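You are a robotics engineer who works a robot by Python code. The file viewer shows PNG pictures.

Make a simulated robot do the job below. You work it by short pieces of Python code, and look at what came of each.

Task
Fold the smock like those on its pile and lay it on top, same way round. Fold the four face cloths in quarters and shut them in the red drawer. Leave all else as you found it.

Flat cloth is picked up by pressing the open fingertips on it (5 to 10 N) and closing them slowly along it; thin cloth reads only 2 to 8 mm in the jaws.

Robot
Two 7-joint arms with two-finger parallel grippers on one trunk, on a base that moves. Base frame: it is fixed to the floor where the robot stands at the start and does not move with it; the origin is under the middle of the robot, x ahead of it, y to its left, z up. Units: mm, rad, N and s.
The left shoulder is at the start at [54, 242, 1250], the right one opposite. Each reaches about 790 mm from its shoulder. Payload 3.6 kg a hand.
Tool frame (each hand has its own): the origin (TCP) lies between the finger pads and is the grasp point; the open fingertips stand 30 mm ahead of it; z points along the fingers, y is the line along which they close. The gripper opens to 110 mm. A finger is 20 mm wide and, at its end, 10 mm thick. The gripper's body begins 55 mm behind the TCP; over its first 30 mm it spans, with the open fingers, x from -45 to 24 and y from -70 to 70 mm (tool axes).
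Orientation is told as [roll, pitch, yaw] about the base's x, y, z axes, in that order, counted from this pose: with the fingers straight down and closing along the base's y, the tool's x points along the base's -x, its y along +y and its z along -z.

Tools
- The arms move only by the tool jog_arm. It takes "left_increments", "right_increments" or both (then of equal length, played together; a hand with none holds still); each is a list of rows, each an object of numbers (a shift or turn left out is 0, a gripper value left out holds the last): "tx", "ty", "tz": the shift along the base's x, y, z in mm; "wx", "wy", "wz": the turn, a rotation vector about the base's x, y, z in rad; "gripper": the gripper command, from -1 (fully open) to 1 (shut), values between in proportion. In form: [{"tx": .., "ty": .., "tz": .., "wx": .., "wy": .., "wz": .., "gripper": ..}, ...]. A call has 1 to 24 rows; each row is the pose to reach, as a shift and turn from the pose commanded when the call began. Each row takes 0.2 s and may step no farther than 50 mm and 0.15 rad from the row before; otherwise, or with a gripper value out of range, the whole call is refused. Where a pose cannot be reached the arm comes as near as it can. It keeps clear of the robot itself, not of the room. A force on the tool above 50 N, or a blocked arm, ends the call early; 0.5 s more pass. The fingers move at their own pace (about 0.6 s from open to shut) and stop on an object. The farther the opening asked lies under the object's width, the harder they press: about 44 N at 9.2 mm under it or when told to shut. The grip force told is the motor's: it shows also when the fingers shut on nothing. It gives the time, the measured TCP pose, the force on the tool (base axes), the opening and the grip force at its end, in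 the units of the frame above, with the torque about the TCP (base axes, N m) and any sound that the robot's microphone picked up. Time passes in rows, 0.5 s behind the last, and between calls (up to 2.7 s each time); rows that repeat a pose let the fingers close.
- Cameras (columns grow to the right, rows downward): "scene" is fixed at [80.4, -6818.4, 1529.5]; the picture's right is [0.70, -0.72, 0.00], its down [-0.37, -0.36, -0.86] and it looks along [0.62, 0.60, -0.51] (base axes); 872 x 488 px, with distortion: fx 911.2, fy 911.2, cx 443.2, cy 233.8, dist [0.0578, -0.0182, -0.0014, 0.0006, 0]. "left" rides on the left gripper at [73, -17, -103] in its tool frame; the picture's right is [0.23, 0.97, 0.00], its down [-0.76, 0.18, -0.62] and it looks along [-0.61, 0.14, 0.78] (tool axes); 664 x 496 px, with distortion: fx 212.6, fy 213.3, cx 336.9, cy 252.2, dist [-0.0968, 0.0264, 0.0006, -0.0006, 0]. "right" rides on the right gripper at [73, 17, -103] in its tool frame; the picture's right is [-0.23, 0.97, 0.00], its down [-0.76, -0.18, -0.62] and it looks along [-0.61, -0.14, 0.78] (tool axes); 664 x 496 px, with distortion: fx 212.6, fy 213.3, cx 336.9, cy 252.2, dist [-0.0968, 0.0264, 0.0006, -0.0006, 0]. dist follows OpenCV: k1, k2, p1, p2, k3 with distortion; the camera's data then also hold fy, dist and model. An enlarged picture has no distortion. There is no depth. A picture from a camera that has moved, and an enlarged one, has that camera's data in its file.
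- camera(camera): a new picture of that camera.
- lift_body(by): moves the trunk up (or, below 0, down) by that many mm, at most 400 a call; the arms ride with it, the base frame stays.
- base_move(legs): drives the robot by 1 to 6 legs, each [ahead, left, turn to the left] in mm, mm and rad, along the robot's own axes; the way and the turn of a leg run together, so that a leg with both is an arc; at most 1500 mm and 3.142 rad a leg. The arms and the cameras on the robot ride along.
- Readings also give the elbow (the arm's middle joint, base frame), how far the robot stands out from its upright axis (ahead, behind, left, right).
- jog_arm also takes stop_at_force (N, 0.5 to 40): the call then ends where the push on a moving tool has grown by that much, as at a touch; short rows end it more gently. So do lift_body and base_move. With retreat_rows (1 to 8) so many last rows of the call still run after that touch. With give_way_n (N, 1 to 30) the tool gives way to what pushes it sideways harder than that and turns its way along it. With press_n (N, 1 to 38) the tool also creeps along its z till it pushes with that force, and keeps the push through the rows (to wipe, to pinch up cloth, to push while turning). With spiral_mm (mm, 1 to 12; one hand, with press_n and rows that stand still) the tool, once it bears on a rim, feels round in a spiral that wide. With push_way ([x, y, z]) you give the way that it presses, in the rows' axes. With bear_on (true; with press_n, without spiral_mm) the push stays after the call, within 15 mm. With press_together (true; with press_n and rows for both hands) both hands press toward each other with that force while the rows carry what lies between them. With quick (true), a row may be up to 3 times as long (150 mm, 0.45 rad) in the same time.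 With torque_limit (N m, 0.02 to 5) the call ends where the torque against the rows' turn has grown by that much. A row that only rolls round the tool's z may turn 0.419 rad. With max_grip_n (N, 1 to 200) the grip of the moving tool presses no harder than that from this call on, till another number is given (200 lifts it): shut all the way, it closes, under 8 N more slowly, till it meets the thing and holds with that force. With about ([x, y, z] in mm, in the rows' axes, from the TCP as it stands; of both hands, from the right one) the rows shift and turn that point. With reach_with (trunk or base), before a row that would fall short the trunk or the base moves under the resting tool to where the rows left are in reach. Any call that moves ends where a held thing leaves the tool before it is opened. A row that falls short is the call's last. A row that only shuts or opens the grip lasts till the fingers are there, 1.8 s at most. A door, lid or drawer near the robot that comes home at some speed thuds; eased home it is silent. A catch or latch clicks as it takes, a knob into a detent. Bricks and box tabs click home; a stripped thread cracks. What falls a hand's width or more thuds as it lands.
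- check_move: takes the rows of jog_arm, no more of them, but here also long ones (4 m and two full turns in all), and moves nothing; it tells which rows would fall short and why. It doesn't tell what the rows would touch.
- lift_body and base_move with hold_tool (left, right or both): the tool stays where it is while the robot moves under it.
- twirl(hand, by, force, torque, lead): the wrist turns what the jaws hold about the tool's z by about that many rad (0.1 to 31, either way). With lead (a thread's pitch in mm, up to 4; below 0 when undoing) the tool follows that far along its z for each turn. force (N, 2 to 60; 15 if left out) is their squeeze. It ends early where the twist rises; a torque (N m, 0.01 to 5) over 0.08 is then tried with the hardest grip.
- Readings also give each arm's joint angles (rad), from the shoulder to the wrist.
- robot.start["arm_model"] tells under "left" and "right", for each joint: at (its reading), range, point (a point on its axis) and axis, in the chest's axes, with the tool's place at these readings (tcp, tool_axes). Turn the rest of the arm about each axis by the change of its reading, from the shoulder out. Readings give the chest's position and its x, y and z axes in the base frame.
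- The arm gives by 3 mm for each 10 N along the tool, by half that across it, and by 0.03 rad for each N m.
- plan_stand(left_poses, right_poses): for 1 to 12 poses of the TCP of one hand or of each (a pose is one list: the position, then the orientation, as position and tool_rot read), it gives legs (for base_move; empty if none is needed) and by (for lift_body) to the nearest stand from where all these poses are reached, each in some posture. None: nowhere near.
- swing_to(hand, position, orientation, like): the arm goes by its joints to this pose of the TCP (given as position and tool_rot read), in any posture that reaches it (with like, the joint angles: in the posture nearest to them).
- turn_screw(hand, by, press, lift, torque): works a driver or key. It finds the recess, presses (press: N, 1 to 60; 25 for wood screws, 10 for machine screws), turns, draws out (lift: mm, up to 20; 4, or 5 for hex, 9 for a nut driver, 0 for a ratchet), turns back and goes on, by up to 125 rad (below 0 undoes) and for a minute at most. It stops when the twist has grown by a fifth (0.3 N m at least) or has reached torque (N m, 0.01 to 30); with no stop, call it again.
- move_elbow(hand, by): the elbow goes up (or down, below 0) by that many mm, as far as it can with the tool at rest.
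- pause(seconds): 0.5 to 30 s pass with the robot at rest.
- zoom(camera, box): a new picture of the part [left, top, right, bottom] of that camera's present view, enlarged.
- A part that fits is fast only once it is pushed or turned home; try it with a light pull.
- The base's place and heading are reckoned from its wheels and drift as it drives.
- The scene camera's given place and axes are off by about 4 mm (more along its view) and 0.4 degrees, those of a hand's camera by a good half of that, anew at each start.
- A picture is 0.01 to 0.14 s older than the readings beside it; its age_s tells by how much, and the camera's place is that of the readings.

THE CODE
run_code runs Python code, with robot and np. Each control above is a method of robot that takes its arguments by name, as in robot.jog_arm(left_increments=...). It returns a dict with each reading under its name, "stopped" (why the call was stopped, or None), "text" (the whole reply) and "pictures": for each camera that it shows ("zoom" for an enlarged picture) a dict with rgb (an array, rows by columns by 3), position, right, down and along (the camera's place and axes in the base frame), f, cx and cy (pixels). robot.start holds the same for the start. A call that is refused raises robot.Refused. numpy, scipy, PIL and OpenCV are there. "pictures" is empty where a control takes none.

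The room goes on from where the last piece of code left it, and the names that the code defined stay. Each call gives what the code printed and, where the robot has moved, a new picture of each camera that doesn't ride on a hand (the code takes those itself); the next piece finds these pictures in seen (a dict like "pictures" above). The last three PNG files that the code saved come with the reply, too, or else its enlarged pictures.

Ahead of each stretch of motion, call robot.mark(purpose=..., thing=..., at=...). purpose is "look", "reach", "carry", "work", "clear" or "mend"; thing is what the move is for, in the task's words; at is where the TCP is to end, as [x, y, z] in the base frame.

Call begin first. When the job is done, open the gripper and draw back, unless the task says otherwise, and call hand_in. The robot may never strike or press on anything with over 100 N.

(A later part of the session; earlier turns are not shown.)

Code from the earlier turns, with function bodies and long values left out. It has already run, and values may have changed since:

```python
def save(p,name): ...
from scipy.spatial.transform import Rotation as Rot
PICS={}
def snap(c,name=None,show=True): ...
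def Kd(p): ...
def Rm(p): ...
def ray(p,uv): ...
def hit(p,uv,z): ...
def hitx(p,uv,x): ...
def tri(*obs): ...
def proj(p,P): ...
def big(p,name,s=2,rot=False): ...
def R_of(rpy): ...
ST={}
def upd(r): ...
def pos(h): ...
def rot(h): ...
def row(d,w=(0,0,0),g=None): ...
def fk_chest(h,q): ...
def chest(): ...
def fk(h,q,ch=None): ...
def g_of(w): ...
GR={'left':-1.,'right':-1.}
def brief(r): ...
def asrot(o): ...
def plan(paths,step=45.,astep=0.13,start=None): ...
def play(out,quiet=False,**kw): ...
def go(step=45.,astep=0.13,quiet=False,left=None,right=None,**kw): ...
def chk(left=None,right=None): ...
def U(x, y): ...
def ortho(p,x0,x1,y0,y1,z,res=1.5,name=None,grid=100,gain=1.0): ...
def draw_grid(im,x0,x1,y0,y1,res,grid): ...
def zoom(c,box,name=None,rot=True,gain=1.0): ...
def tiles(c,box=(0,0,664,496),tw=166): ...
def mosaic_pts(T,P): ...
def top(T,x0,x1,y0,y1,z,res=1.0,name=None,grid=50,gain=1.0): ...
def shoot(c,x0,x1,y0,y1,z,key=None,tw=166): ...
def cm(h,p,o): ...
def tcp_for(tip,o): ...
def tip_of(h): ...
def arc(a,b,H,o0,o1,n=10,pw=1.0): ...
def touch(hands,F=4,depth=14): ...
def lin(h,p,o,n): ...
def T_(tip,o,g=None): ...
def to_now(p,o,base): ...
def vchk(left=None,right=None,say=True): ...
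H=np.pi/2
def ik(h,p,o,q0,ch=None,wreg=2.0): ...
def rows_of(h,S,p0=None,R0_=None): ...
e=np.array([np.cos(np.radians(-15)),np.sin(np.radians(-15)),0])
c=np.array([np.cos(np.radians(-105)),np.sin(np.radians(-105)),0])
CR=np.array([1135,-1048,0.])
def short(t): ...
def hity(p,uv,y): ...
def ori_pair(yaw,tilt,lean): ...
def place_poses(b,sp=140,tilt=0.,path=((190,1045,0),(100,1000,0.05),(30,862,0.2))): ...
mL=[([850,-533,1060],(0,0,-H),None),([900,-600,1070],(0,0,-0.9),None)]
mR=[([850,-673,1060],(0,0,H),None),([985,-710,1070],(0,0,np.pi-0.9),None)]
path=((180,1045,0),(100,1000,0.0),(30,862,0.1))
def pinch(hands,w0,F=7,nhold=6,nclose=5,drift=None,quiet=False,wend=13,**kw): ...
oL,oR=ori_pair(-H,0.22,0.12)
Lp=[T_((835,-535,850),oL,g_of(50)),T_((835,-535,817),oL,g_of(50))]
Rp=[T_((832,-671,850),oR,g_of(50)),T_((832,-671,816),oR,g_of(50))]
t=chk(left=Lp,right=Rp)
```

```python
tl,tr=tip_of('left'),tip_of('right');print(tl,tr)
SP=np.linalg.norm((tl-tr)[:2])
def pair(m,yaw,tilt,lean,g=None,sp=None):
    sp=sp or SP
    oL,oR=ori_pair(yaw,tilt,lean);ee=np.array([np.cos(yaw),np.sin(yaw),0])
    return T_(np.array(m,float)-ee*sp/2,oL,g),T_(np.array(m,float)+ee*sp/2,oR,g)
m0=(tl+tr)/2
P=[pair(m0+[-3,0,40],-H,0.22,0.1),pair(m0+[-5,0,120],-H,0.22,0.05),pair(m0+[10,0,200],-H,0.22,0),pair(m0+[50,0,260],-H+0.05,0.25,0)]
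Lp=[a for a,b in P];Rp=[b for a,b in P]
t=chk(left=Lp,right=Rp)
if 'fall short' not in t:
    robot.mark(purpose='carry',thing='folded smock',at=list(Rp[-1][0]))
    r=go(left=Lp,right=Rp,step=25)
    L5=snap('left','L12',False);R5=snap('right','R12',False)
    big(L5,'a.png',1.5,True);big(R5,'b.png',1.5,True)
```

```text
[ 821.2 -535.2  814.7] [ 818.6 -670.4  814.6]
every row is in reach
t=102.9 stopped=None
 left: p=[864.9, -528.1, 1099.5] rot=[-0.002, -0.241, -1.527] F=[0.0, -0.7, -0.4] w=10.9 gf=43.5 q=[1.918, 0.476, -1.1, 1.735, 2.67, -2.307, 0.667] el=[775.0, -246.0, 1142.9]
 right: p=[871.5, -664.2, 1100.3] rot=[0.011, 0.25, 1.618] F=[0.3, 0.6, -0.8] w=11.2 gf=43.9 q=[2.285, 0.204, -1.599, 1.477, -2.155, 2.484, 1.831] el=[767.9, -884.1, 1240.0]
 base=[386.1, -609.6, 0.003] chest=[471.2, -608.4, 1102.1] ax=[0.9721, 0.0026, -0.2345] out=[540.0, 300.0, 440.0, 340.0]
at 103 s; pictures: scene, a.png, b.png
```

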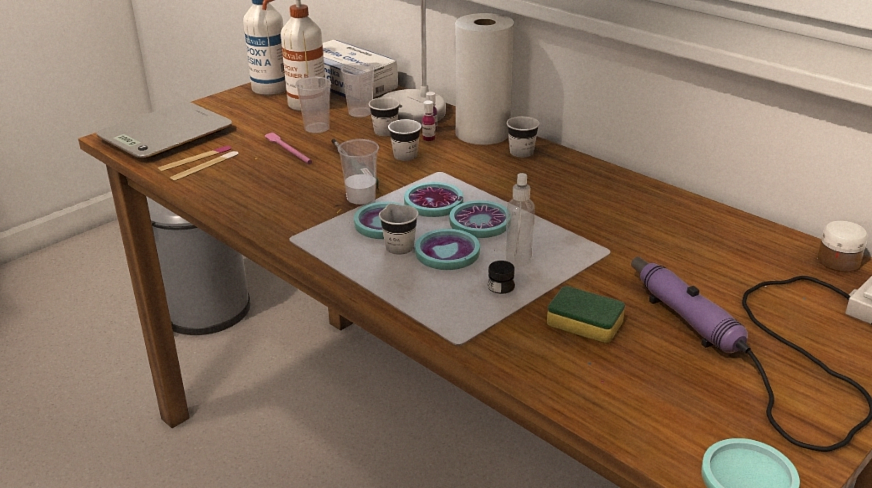

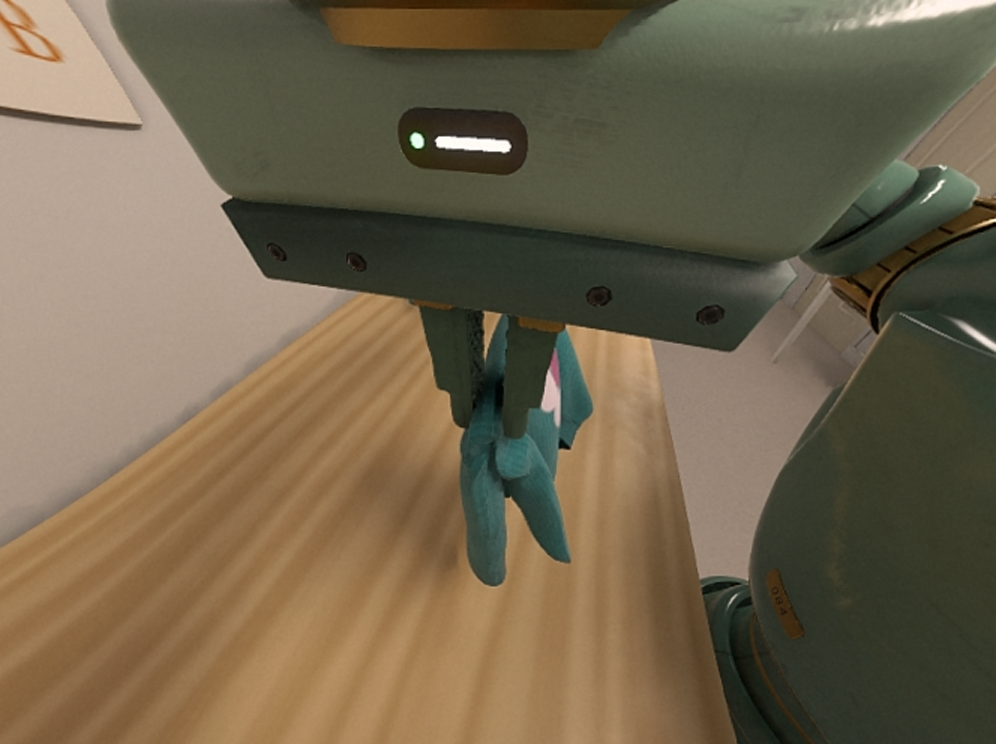

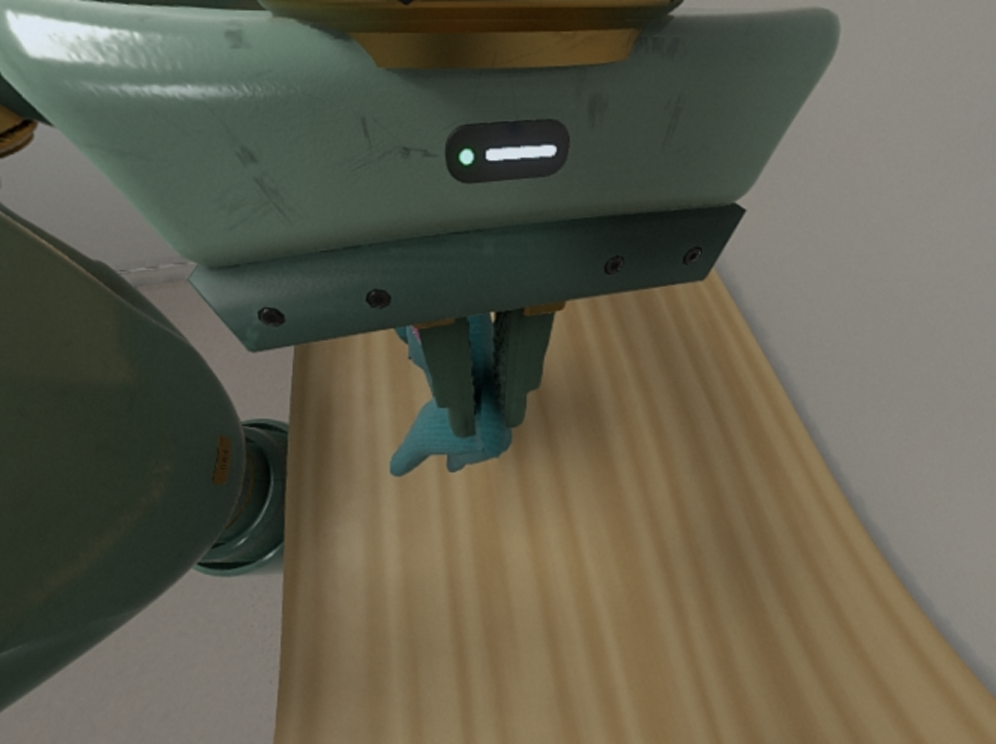

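```python
def drive_to(bx,by,th,**kw):
    cx,cy,ct=ST['robot x, y, heading'];d=th-ct
    v=Rot.from_euler('z',-(ct+d/2)).apply([bx-cx,by-cy,0]);k=1 if abs(d)<1e-6 else (d/2)/np.sin(d/2)
    r=upd(robot.base_move(legs=[[float(v[0]*k),float(v[1]*k),float(d)]],**kw));brief(r);return r
robot.mark(purpose='carry',thing='folded smock',at=[1150,-1230,1090])
r=drive_to(427,-1060,0.12)
L5=snap('left','L13',False);R5=snap('right','R13',False)
big(L5,'a.png',1.5,True);big(R5,'b.png',1.5,True)
```

```text
t=106.0 stopped=None
 left: p=[896.0, -929.0, 1099.8] rot=[-0.004, -0.24, -1.408] F=[0.1, -0.9, -0.2] w=10.5 gf=43.4 q=[1.92, 0.478, -1.101, 1.733, 2.672, -2.307, 0.67] el=[773.9, -658.0, 1143.0]
 right: p=[918.5, -1063.7, 1099.7] rot=[0.01, 0.248, 1.73] F=[0.3, -0.1, -0.5] w=11.2 gf=44.0 q=[2.283, 0.204, -1.597, 1.475, -2.157, 2.484, 1.833] el=[839.8, -1293.1, 1240.0]
 base=[430.5, -1067.1, 0.118] chest=[514.4, -1054.5, 1102.0] ax=[0.9653, 0.1142, -0.2348] out=[540.0, 300.0, 440.0, 340.0]
at 106 s; pictures: scene, a.png, b.png
```

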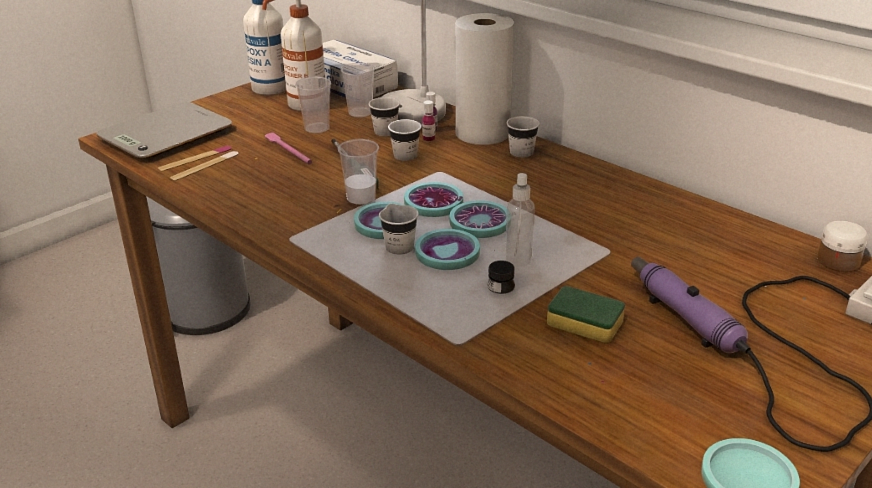

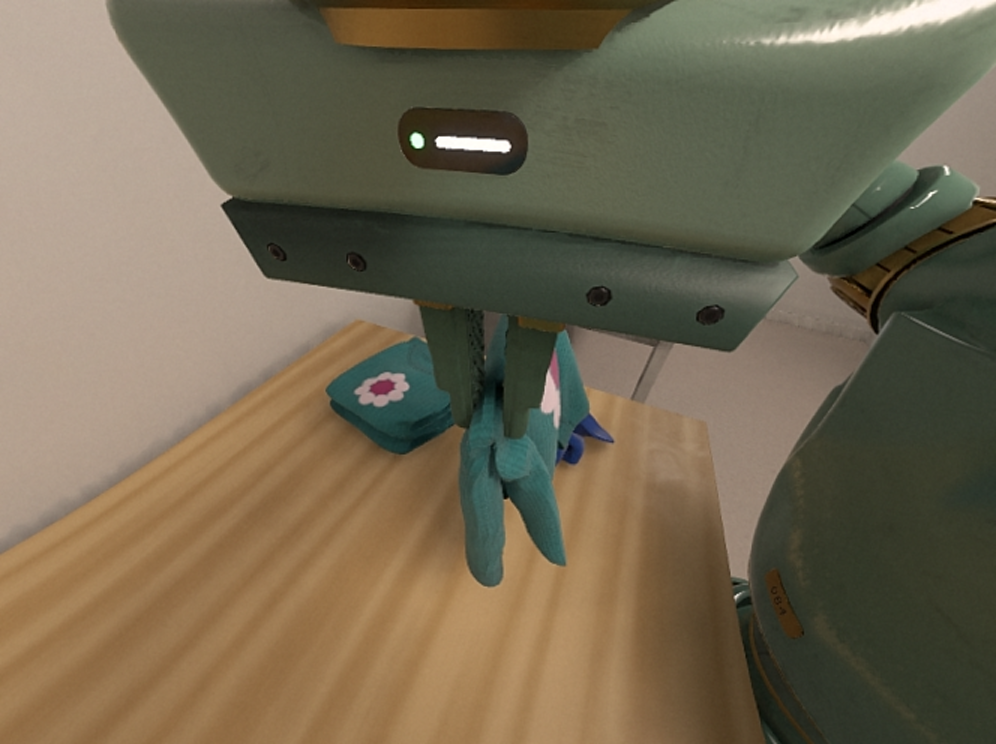

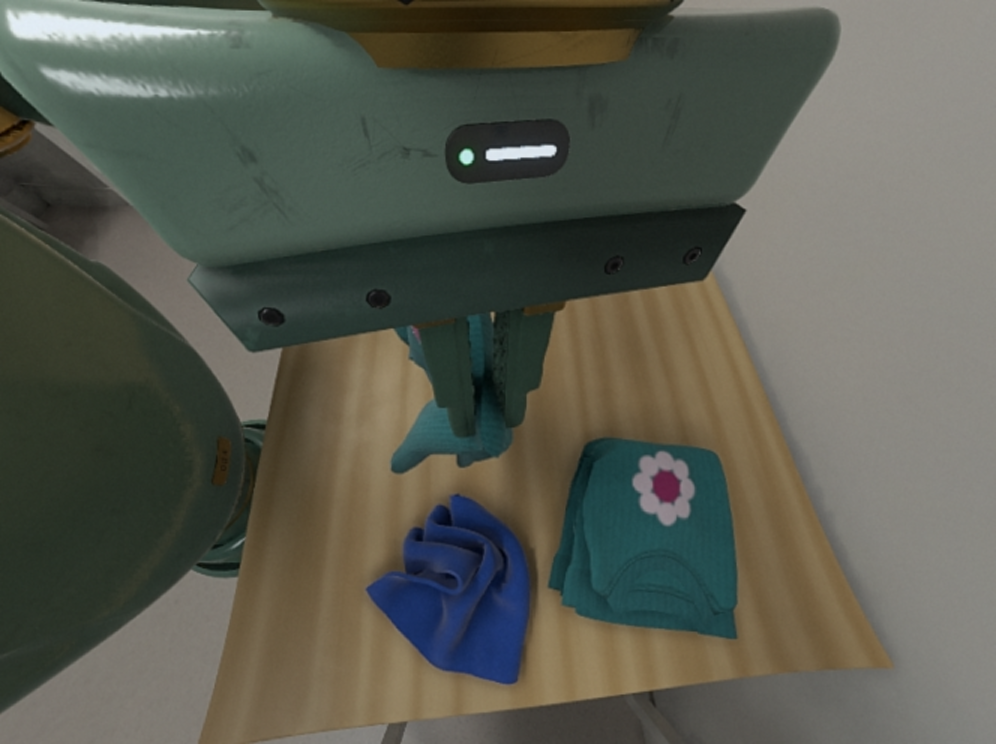

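```python
def U15(x,y): return ((995-x)/1.5-0.17,(743-y)/1.5-0.17)
print('flower',tri((PICS['L13'],U15(382,388)),(PICS['R13'],U15(666,486))))
TR13=shoot('right',740,1260,-1310,-1000,805,'TR13',tw=130)
top(TR13,960,1260,-1290,-1000,838,0.3,'a.png',20,1.7)
top(TR13,740,1020,-1310,-1020,815,0.3,'b.png',20,1.9)
TL13=shoot('left',960,1260,-1290,-1000,805,'TL13',tw=130)
top(TL13,960,1260,-1290,-1000,838,0.3,'c.png',20,1.3)
print('edge',hit(PICS['R13'],U15(235,600),802),hit(PICS['R13'],U15(275,360),802),hit(PICS['L13'],U15(735,590),802),'end',hit(PICS['R13'],U15(600,697),802))
```

```text
flower (array([ 1123.7, -1104.6,   857.8]), [0.5, 0.5])
edge [  638.2 -1195.1   802. ] [ 628.9 -901.   802. ] [  628.2 -1040.8   802. ] end [ 1030.6 -1306.9   802. ]
at 109 s; pictures: a.png, b.png, c.png
```

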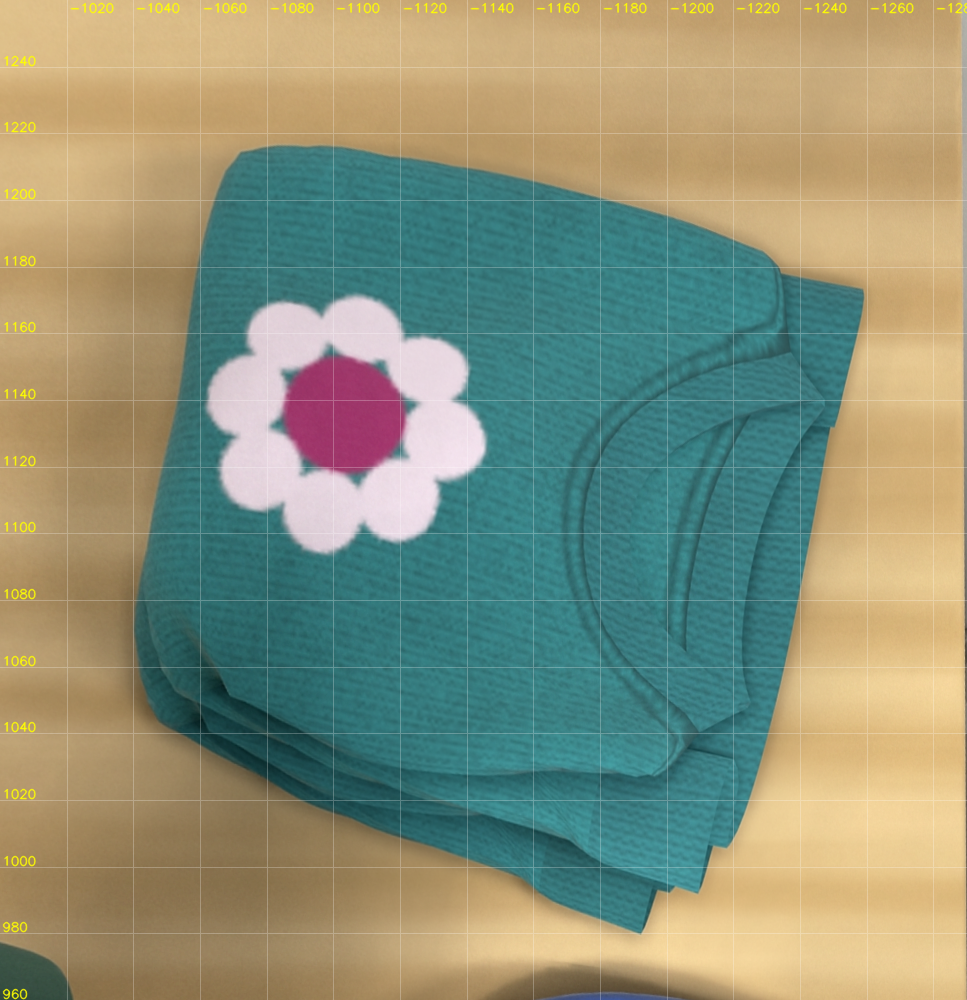

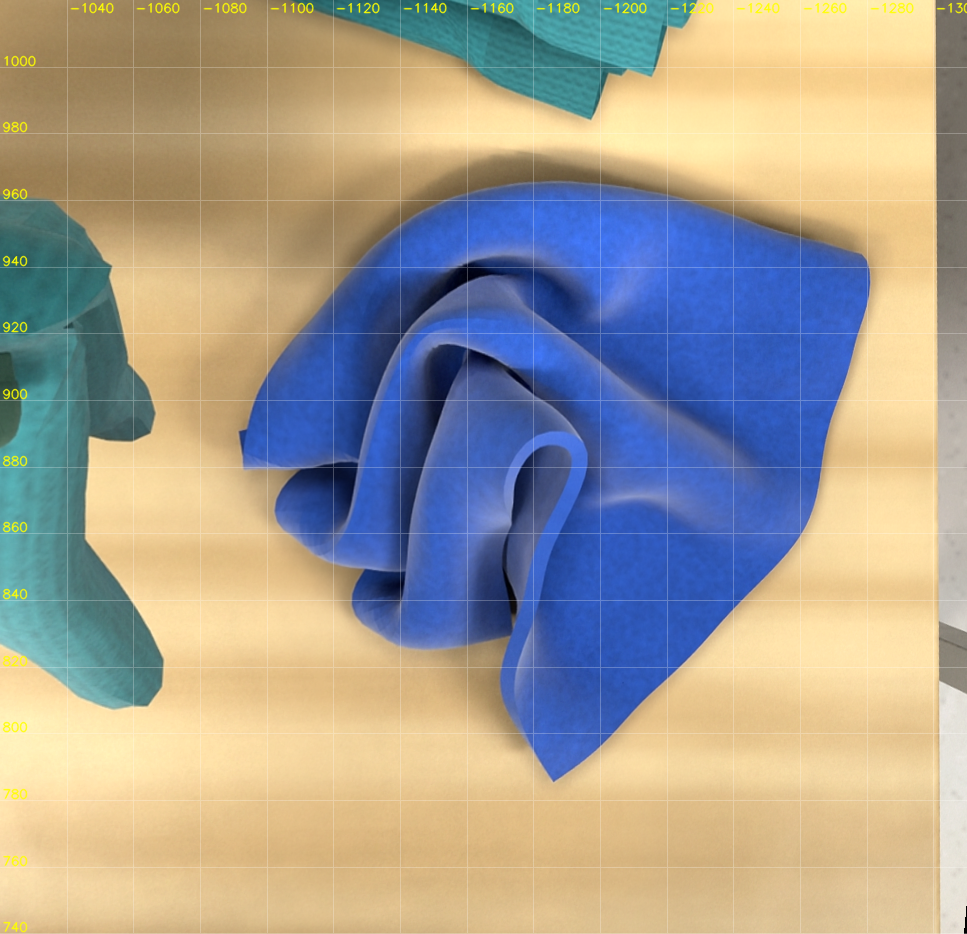

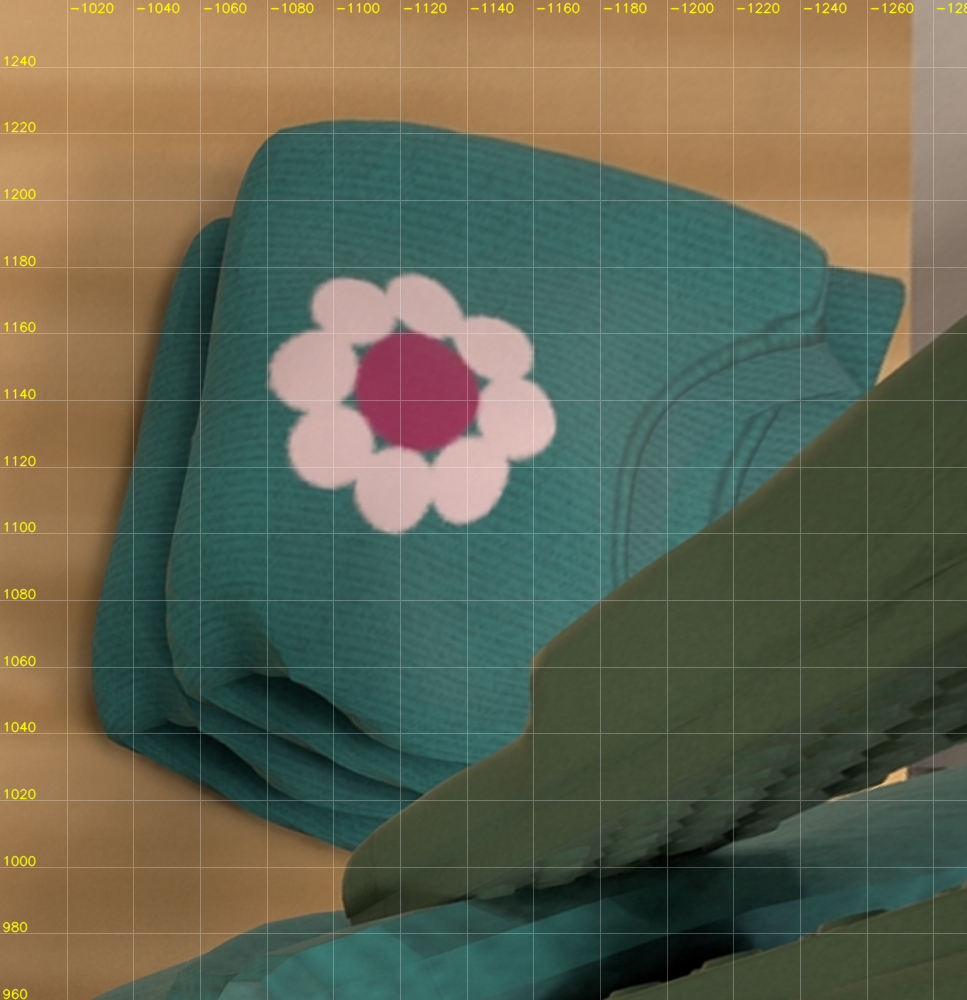

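```python
CR=np.array([1128,-1054,0.]);YP=np.radians(-14.5)
e=np.array([np.cos(YP),np.sin(YP),0]);c=np.array([np.sin(YP),-np.cos(YP),0])
m0=(tip_of('left')+tip_of('right'))/2;y0=ST['left_tool_rot'][2];print(m0,y0)
m1=CR+c*188+[0,0,1045]
P=[]
for s in np.linspace(0,1,9)[1:]:
    m=m0+(m1-m0)*s;m[2]=m0[2]+(m1[2]-m0[2])*s**3+10*np.sin(np.pi*s)
    m[0]+=25*np.sin(np.pi*s)
    P.append(pair(m,y0+(YP-y0)*s,0.25+0.35*s,0))
DR=[(172,1010,0),(142,978,0),(106,946,0.02),(70,913,0.05),(42,886,0.08),(30,869,0.1)]
D=[pair(CR+c*s+[0,0,z],YP,0.6,l) for s,z,l in DR]
t=chk(left=[a for a,b in P+D],right=[b for a,b in P+D])
if 'fall short' not in t:
    robot.mark(purpose='carry',thing='folded smock',at=list(P[-1][1][0]))
    r=go(left=[a for a,b in P],right=[b for a,b in P],step=30,astep=0.1)
    L5=snap('left','L14',False);R5=snap('right','R14',False)
    big(L5,'a.png',1.5,True);big(R5,'b.png',1.5,True)
```

```text
[  908.2 -1003.5  1070.6] -1.408
every row is in reach
t=112.9 stopped=None
 left: p=[998.1, -1213.4, 1069.6] rot=[0.002, -0.606, -0.258] F=[0.2, -0.3, -0.5] w=10.2 gf=41.4 q=[2.016, -0.393, -1.354, 0.991, 1.691, -1.768, 1.557] el=[788.9, -923.2, 1161.9]
 right: p=[1129.2, -1247.3, 1070.0] rot=[0.0, 0.601, 2.888] F=[1.0, 0.6, -0.5] w=10.9 gf=42.2 q=[2.231, 0.649, -1.813, 1.456, -2.293, 1.66, 0.681] el=[823.0, -1426.0, 1201.1]
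 base=[427.7, -1064.3, 0.118] chest=[513.5, -1052.9, 1102.1] ax=[0.9655, 0.1138, -0.2342] out=[700.0, 300.0, 310.0, 480.0]
at 113 s; pictures: scene, a.png, b.png
```

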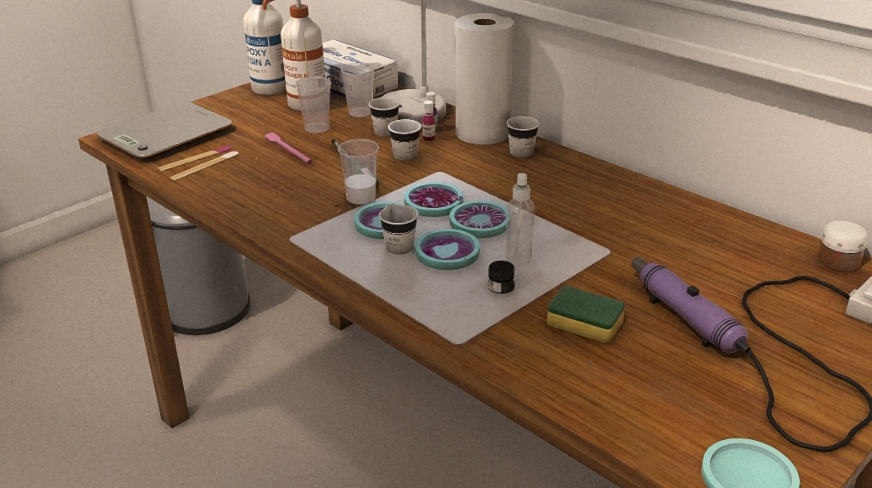

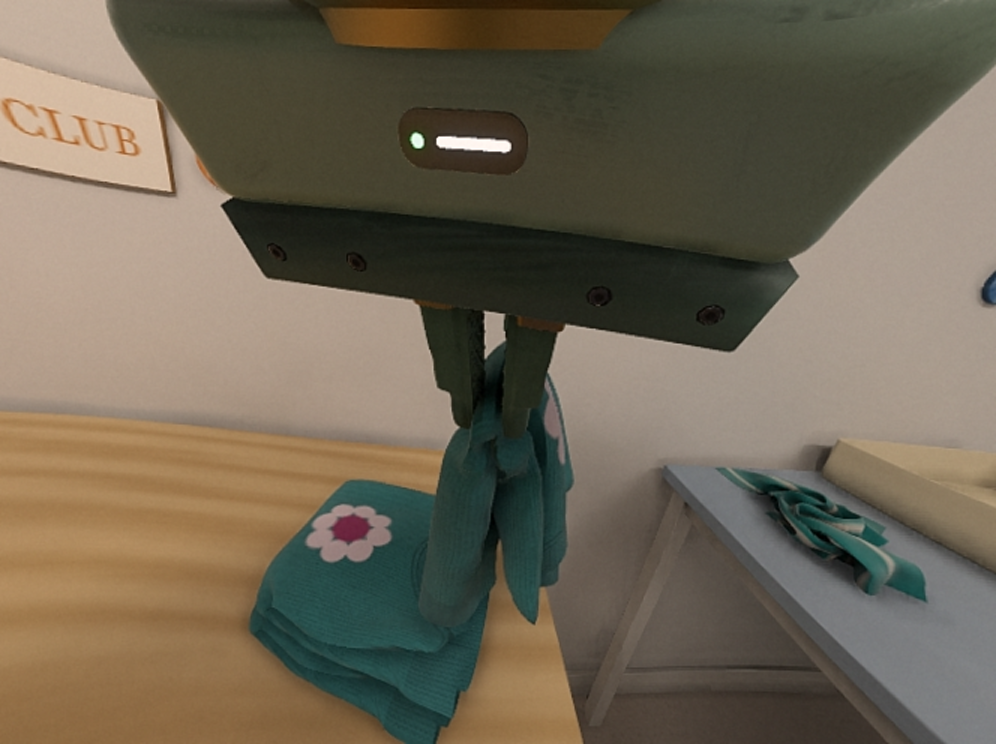

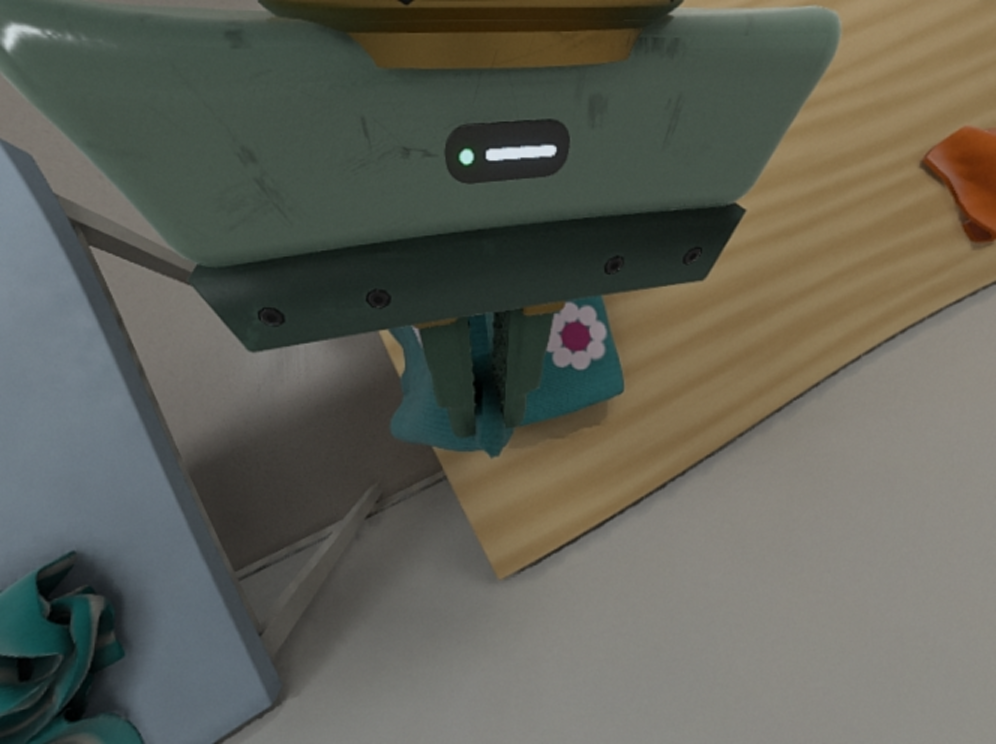

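```python
def se(P): d=np.array(P)-CR;return round(float(d@c),1),round(float(d@e),1),round(float(P[2]),1)
p=PICS['L14']
for n,uv in (('hem near',(440,626)),('hem near l',(420,605)),('shoulder near',(532,622)),('hem mid',(490,590))):
    print(n,[se(hit(p,U15(*uv),z)) for z in (870,885,900,915)])
print(se(tip_of('left')),se(tip_of('right')))
print('pile crease corners',se(hit(p,U15(345,481),850)),se(hit(p,U15(258,595),850)),'flower',se(hit(p,U15(349,529),858)))
zoom('left',[250,60,440,200],'z0',gain=1.4)
DR=[(192,1022,0.2),(180,1002,0.3),(146,975,0.32),(108,945,0.3),(70,913,0.22),(42,886,0.14),(28,869,0.1)]
D=[pair(CR+c*s+[0,0,z],YP,0.6,l) for s,z,l in DR]
t=chk(left=[a for a,b in D],right=[b for a,b in D])
```

```text
hem near [(172.5, -62.0, 870.0), (174.4, -70.9, 885.0), (176.3, -79.8, 900.0), (178.2, -88.7, 915.0)]
hem near l [(153.5, -51.9, 870.0), (156.6, -61.4, 885.0), (159.6, -70.9, 900.0), (162.7, -80.5, 915.0)]
shoulder near [(236.8, -41.5, 870.0), (234.7, -51.7, 885.0), (232.6, -61.8, 900.0), (230.6, -72.0, 915.0)]
hem mid [(201.9, -24.8, 870.0), (201.9, -36.0, 885.0), (202.0, -47.2, 900.0), (202.1, -58.5, 915.0)]
(186.9, -68.8, 1044.9) (186.9, 66.5, 1045.3)
pile crease corners (9.8, 72.1, 850.0) (26.7, -70.9, 850.0) flower (59.0, 4.1, 858.0)
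every row is in reach
at 115 s; pictures: scene, z0.png
```

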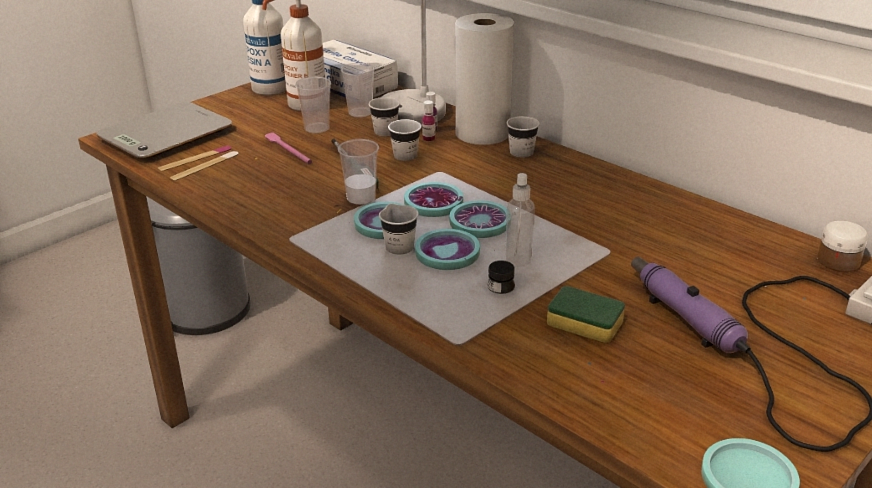

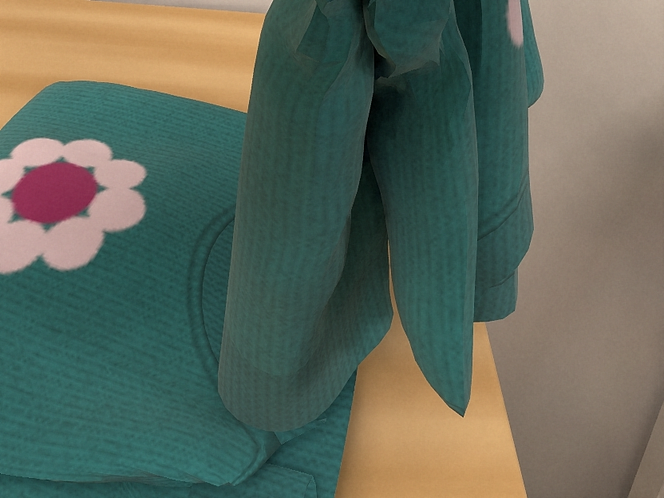

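```python
DR=[(202,1026,0.25),(184,1004,0.32),(148,976,0.32),(108,946,0.3),(70,914,0.22),(42,887,0.14),(27,870,0.1)]
D=[pair(CR+c*s+[0,0,z],YP,0.6,l) for s,z,l in DR]
t=chk(left=[a for a,b in D],right=[b for a,b in D])
if 'fall short' not in t:
    robot.mark(purpose='carry',thing='folded smock',at=list(D[-1][1][0]))
    r=go(left=[a for a,b in D[:4]],right=[b for a,b in D[:4]],step=20)
    L5=snap('left','L15',False);R5=snap('right','R15',False)
    big(L5,'a.png',1.5,True);big(R5,'b.png',1.5,True)
```

```text
every row is in reach
t=118.9 stopped=None
 left: p=[1021.8, -1129.7, 970.5] rot=[-0.295, -0.59, -0.256] F=[0.1, -0.5, 0.0] w=10.2 gf=41.3 q=[1.672, 0.023, -1.316, 1.403, 1.504, -1.435, 1.312] el=[815.0, -794.8, 1063.1]
 right: p=[1153.0, -1162.5, 969.8] rot=[0.3, 0.597, 2.888] F=[0.7, 0.0, -0.4] w=10.5 gf=42.1 q=[2.046, 0.194, -1.97, 1.051, -2.402, 1.782, 0.777] el=[867.0, -1288.1, 1161.0]
 base=[427.7, -1064.3, 0.118] chest=[513.4, -1052.7, 1102.2] ax=[0.9655, 0.1138, -0.2342] out=[730.0, 300.0, 300.0, 350.0]
at 119 s; pictures: scene, a.png, b.png
```

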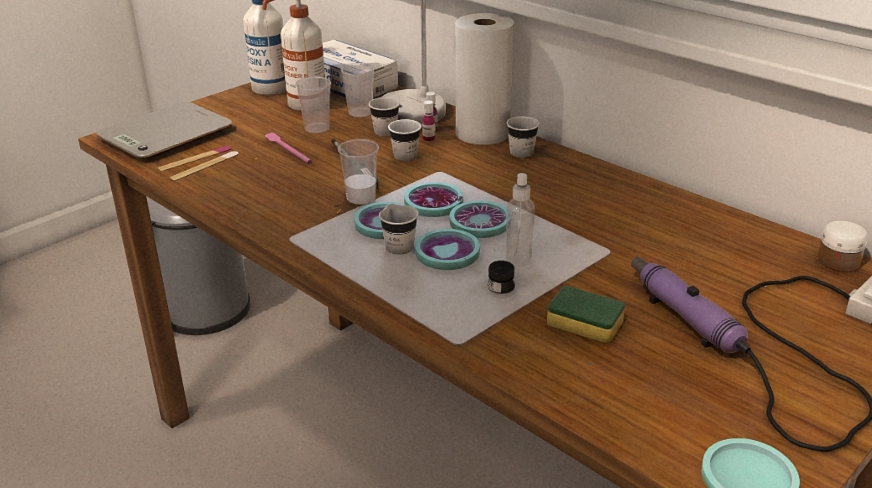

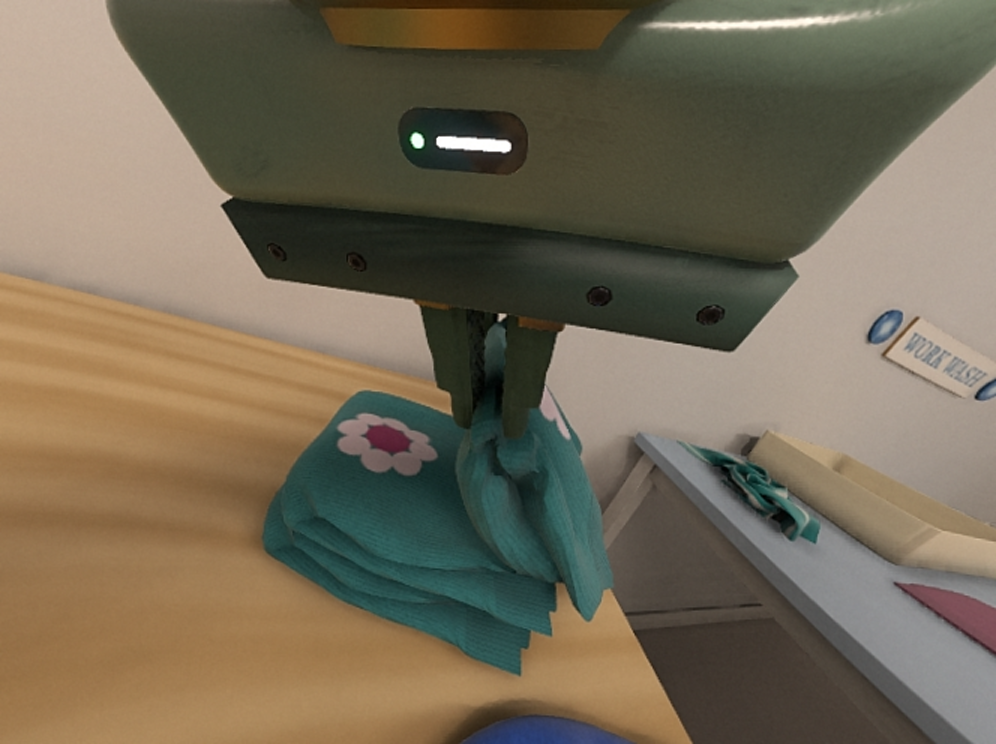

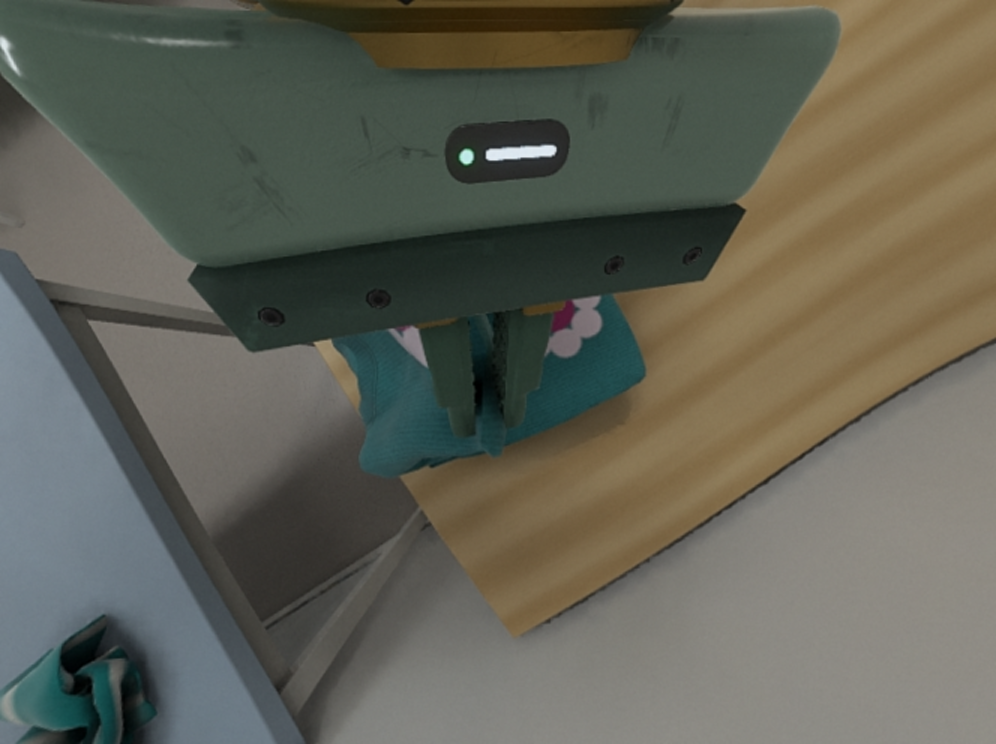

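```python
robot.mark(purpose='carry',thing='folded smock',at=list(D[-1][1][0]))
r=go(left=[a for a,b in D[4:]],right=[b for a,b in D[4:]],step=16)
L5=snap('left','L16',False);R5=snap('right','R16',False)
big(L5,'a.png',1.5,True);big(R5,'b.png',1.5,True)
```

```text
t=121.3 stopped=None
 left: p=[1038.8, -1057.0, 896.5] rot=[-0.114, -0.609, -0.248] F=[0.6, -1.8, 2.9] w=10.5 gf=42.0 q=[1.576, 0.159, -1.417, 1.487, 1.318, -1.436, 1.37] el=[804.9, -753.9, 1030.8]
 right: p=[1169.9, -1090.9, 897.6] rot=[0.112, 0.602, 2.892] F=[-0.8, -2.6, 6.0] w=10.9 gf=42.2 q=[1.843, 0.063, -1.857, 0.859, -2.421, 1.522, 0.88] el=[870.2, -1245.9, 1101.2]
 base=[427.6, -1064.4, 0.118] chest=[512.3, -1052.6, 1102.5] ax=[0.9659, 0.1133, -0.2328] out=[760.0, 300.0, 330.0, 310.0]
at 122 s; pictures: scene, a.png, b.png
```

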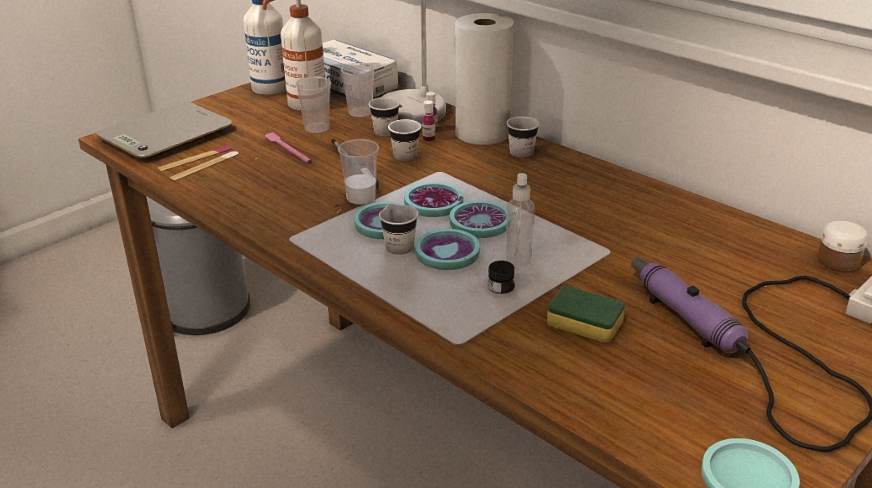

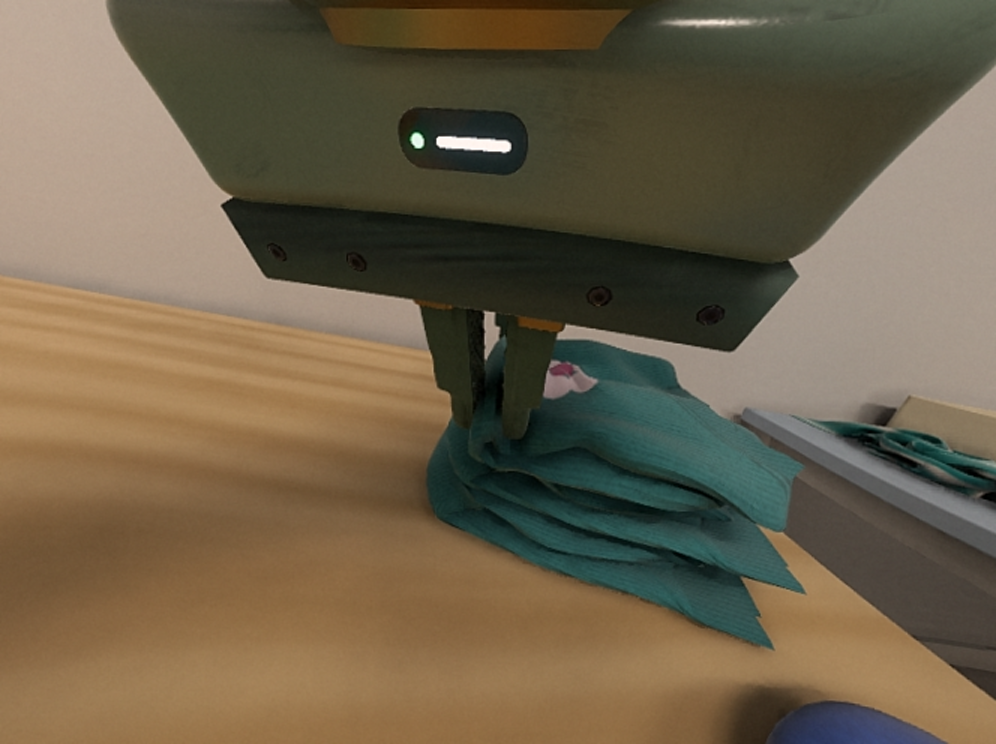

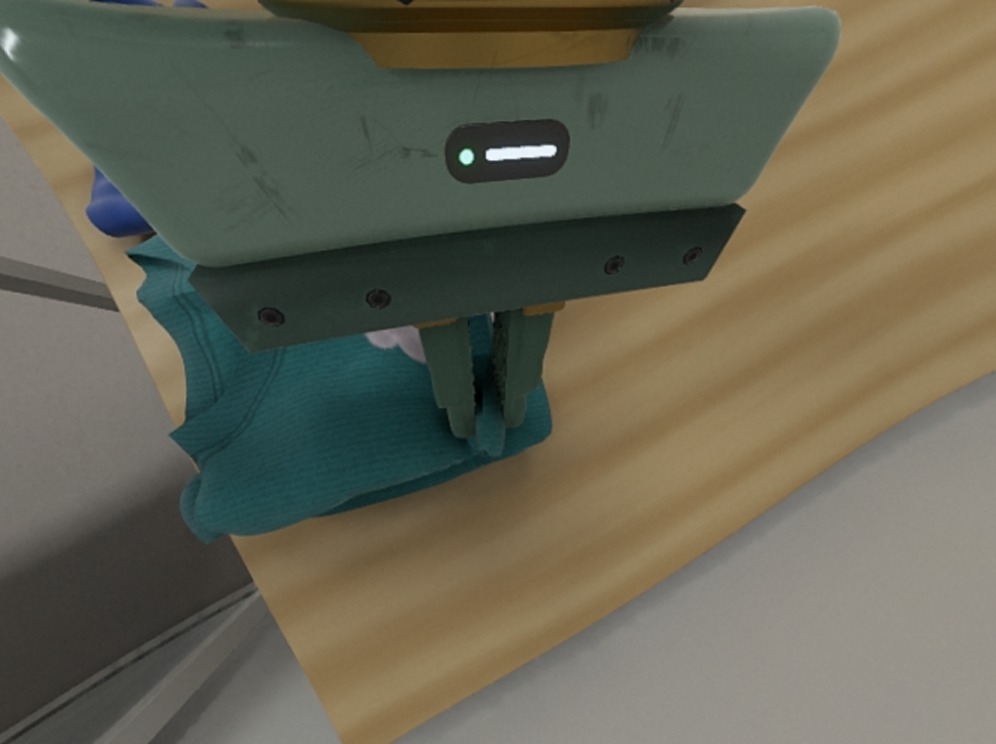

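```python
P=[pair(CR+c*27+[0,0,873],YP,0.6,0.1,g_of(22)),pair(CR+c*20-e*3+[0,0,882],YP,0.6,0.1,g_of(42)),pair(CR+c*15-e*14+[0,0,912],YP,0.6,0.1,g_of(56)),pair(CR+c*20-e*45+[0,0,965],YP,0.55,0.05,g_of(60))]
Lp=[a for a,b in P]+[([985,-960,1050],(-0.25,-0.2,-0.3),g_of(60))]
Rp=[b for a,b in P]+[([1040,-1170,1040],Rot.from_euler('y',-0.1)*R_of((0,0,np.pi-0.6)),g_of(60))]
t=chk(left=Lp,right=Rp)
if 'fall short' not in t:
    robot.mark(purpose='clear',thing='folded smock',at=[1040,-1170,1040])
    r=go(left=Lp,right=Rp,step=30)
    TR17=shoot('right',960,1260,-1290,-1000,830,'TR17',tw=150)
    top(TR17,960,1260,-1290,-1000,862,0.3,'a.png',20,1.7)
    TL17=shoot('left',960,1260,-1290,-1000,830,'TL17',tw=150)
    top(TL17,960,1260,-1290,-1000,862,0.3,'b.png',20,1.3)
    big(TR17[0],'c.png',1.5,True)
```

```text
every row is in reach
t=127.7 stopped=None
 left: p=[985.8, -959.1, 1048.8] rot=[-0.237, -0.195, -0.304] F=[0.4, 0.0, 0.3] w=58.8 gf=0.1 q=[1.906, 0.356, -1.286, 1.447, 2.323, -1.948, 1.314] el=[791.9, -693.0, 1136.1]
 right: p=[1040.6, -1168.8, 1036.9] rot=[-0.07, 0.084, 2.539] F=[0.3, 0.1, -0.3] w=59.2 gf=0.0 q=[2.133, 0.548, -1.665, 1.431, -2.044, 1.981, 0.942] el=[842.1, -1395.7, 1186.1]
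 base=[427.7, -1064.3, 0.118] chest=[513.5, -1052.4, 1102.0] ax=[0.9655, 0.1138, -0.2342] out=[650.0, 300.0, 400.0, 450.0]
at 128 s; pictures: scene, a.png, b.png, c.png
```

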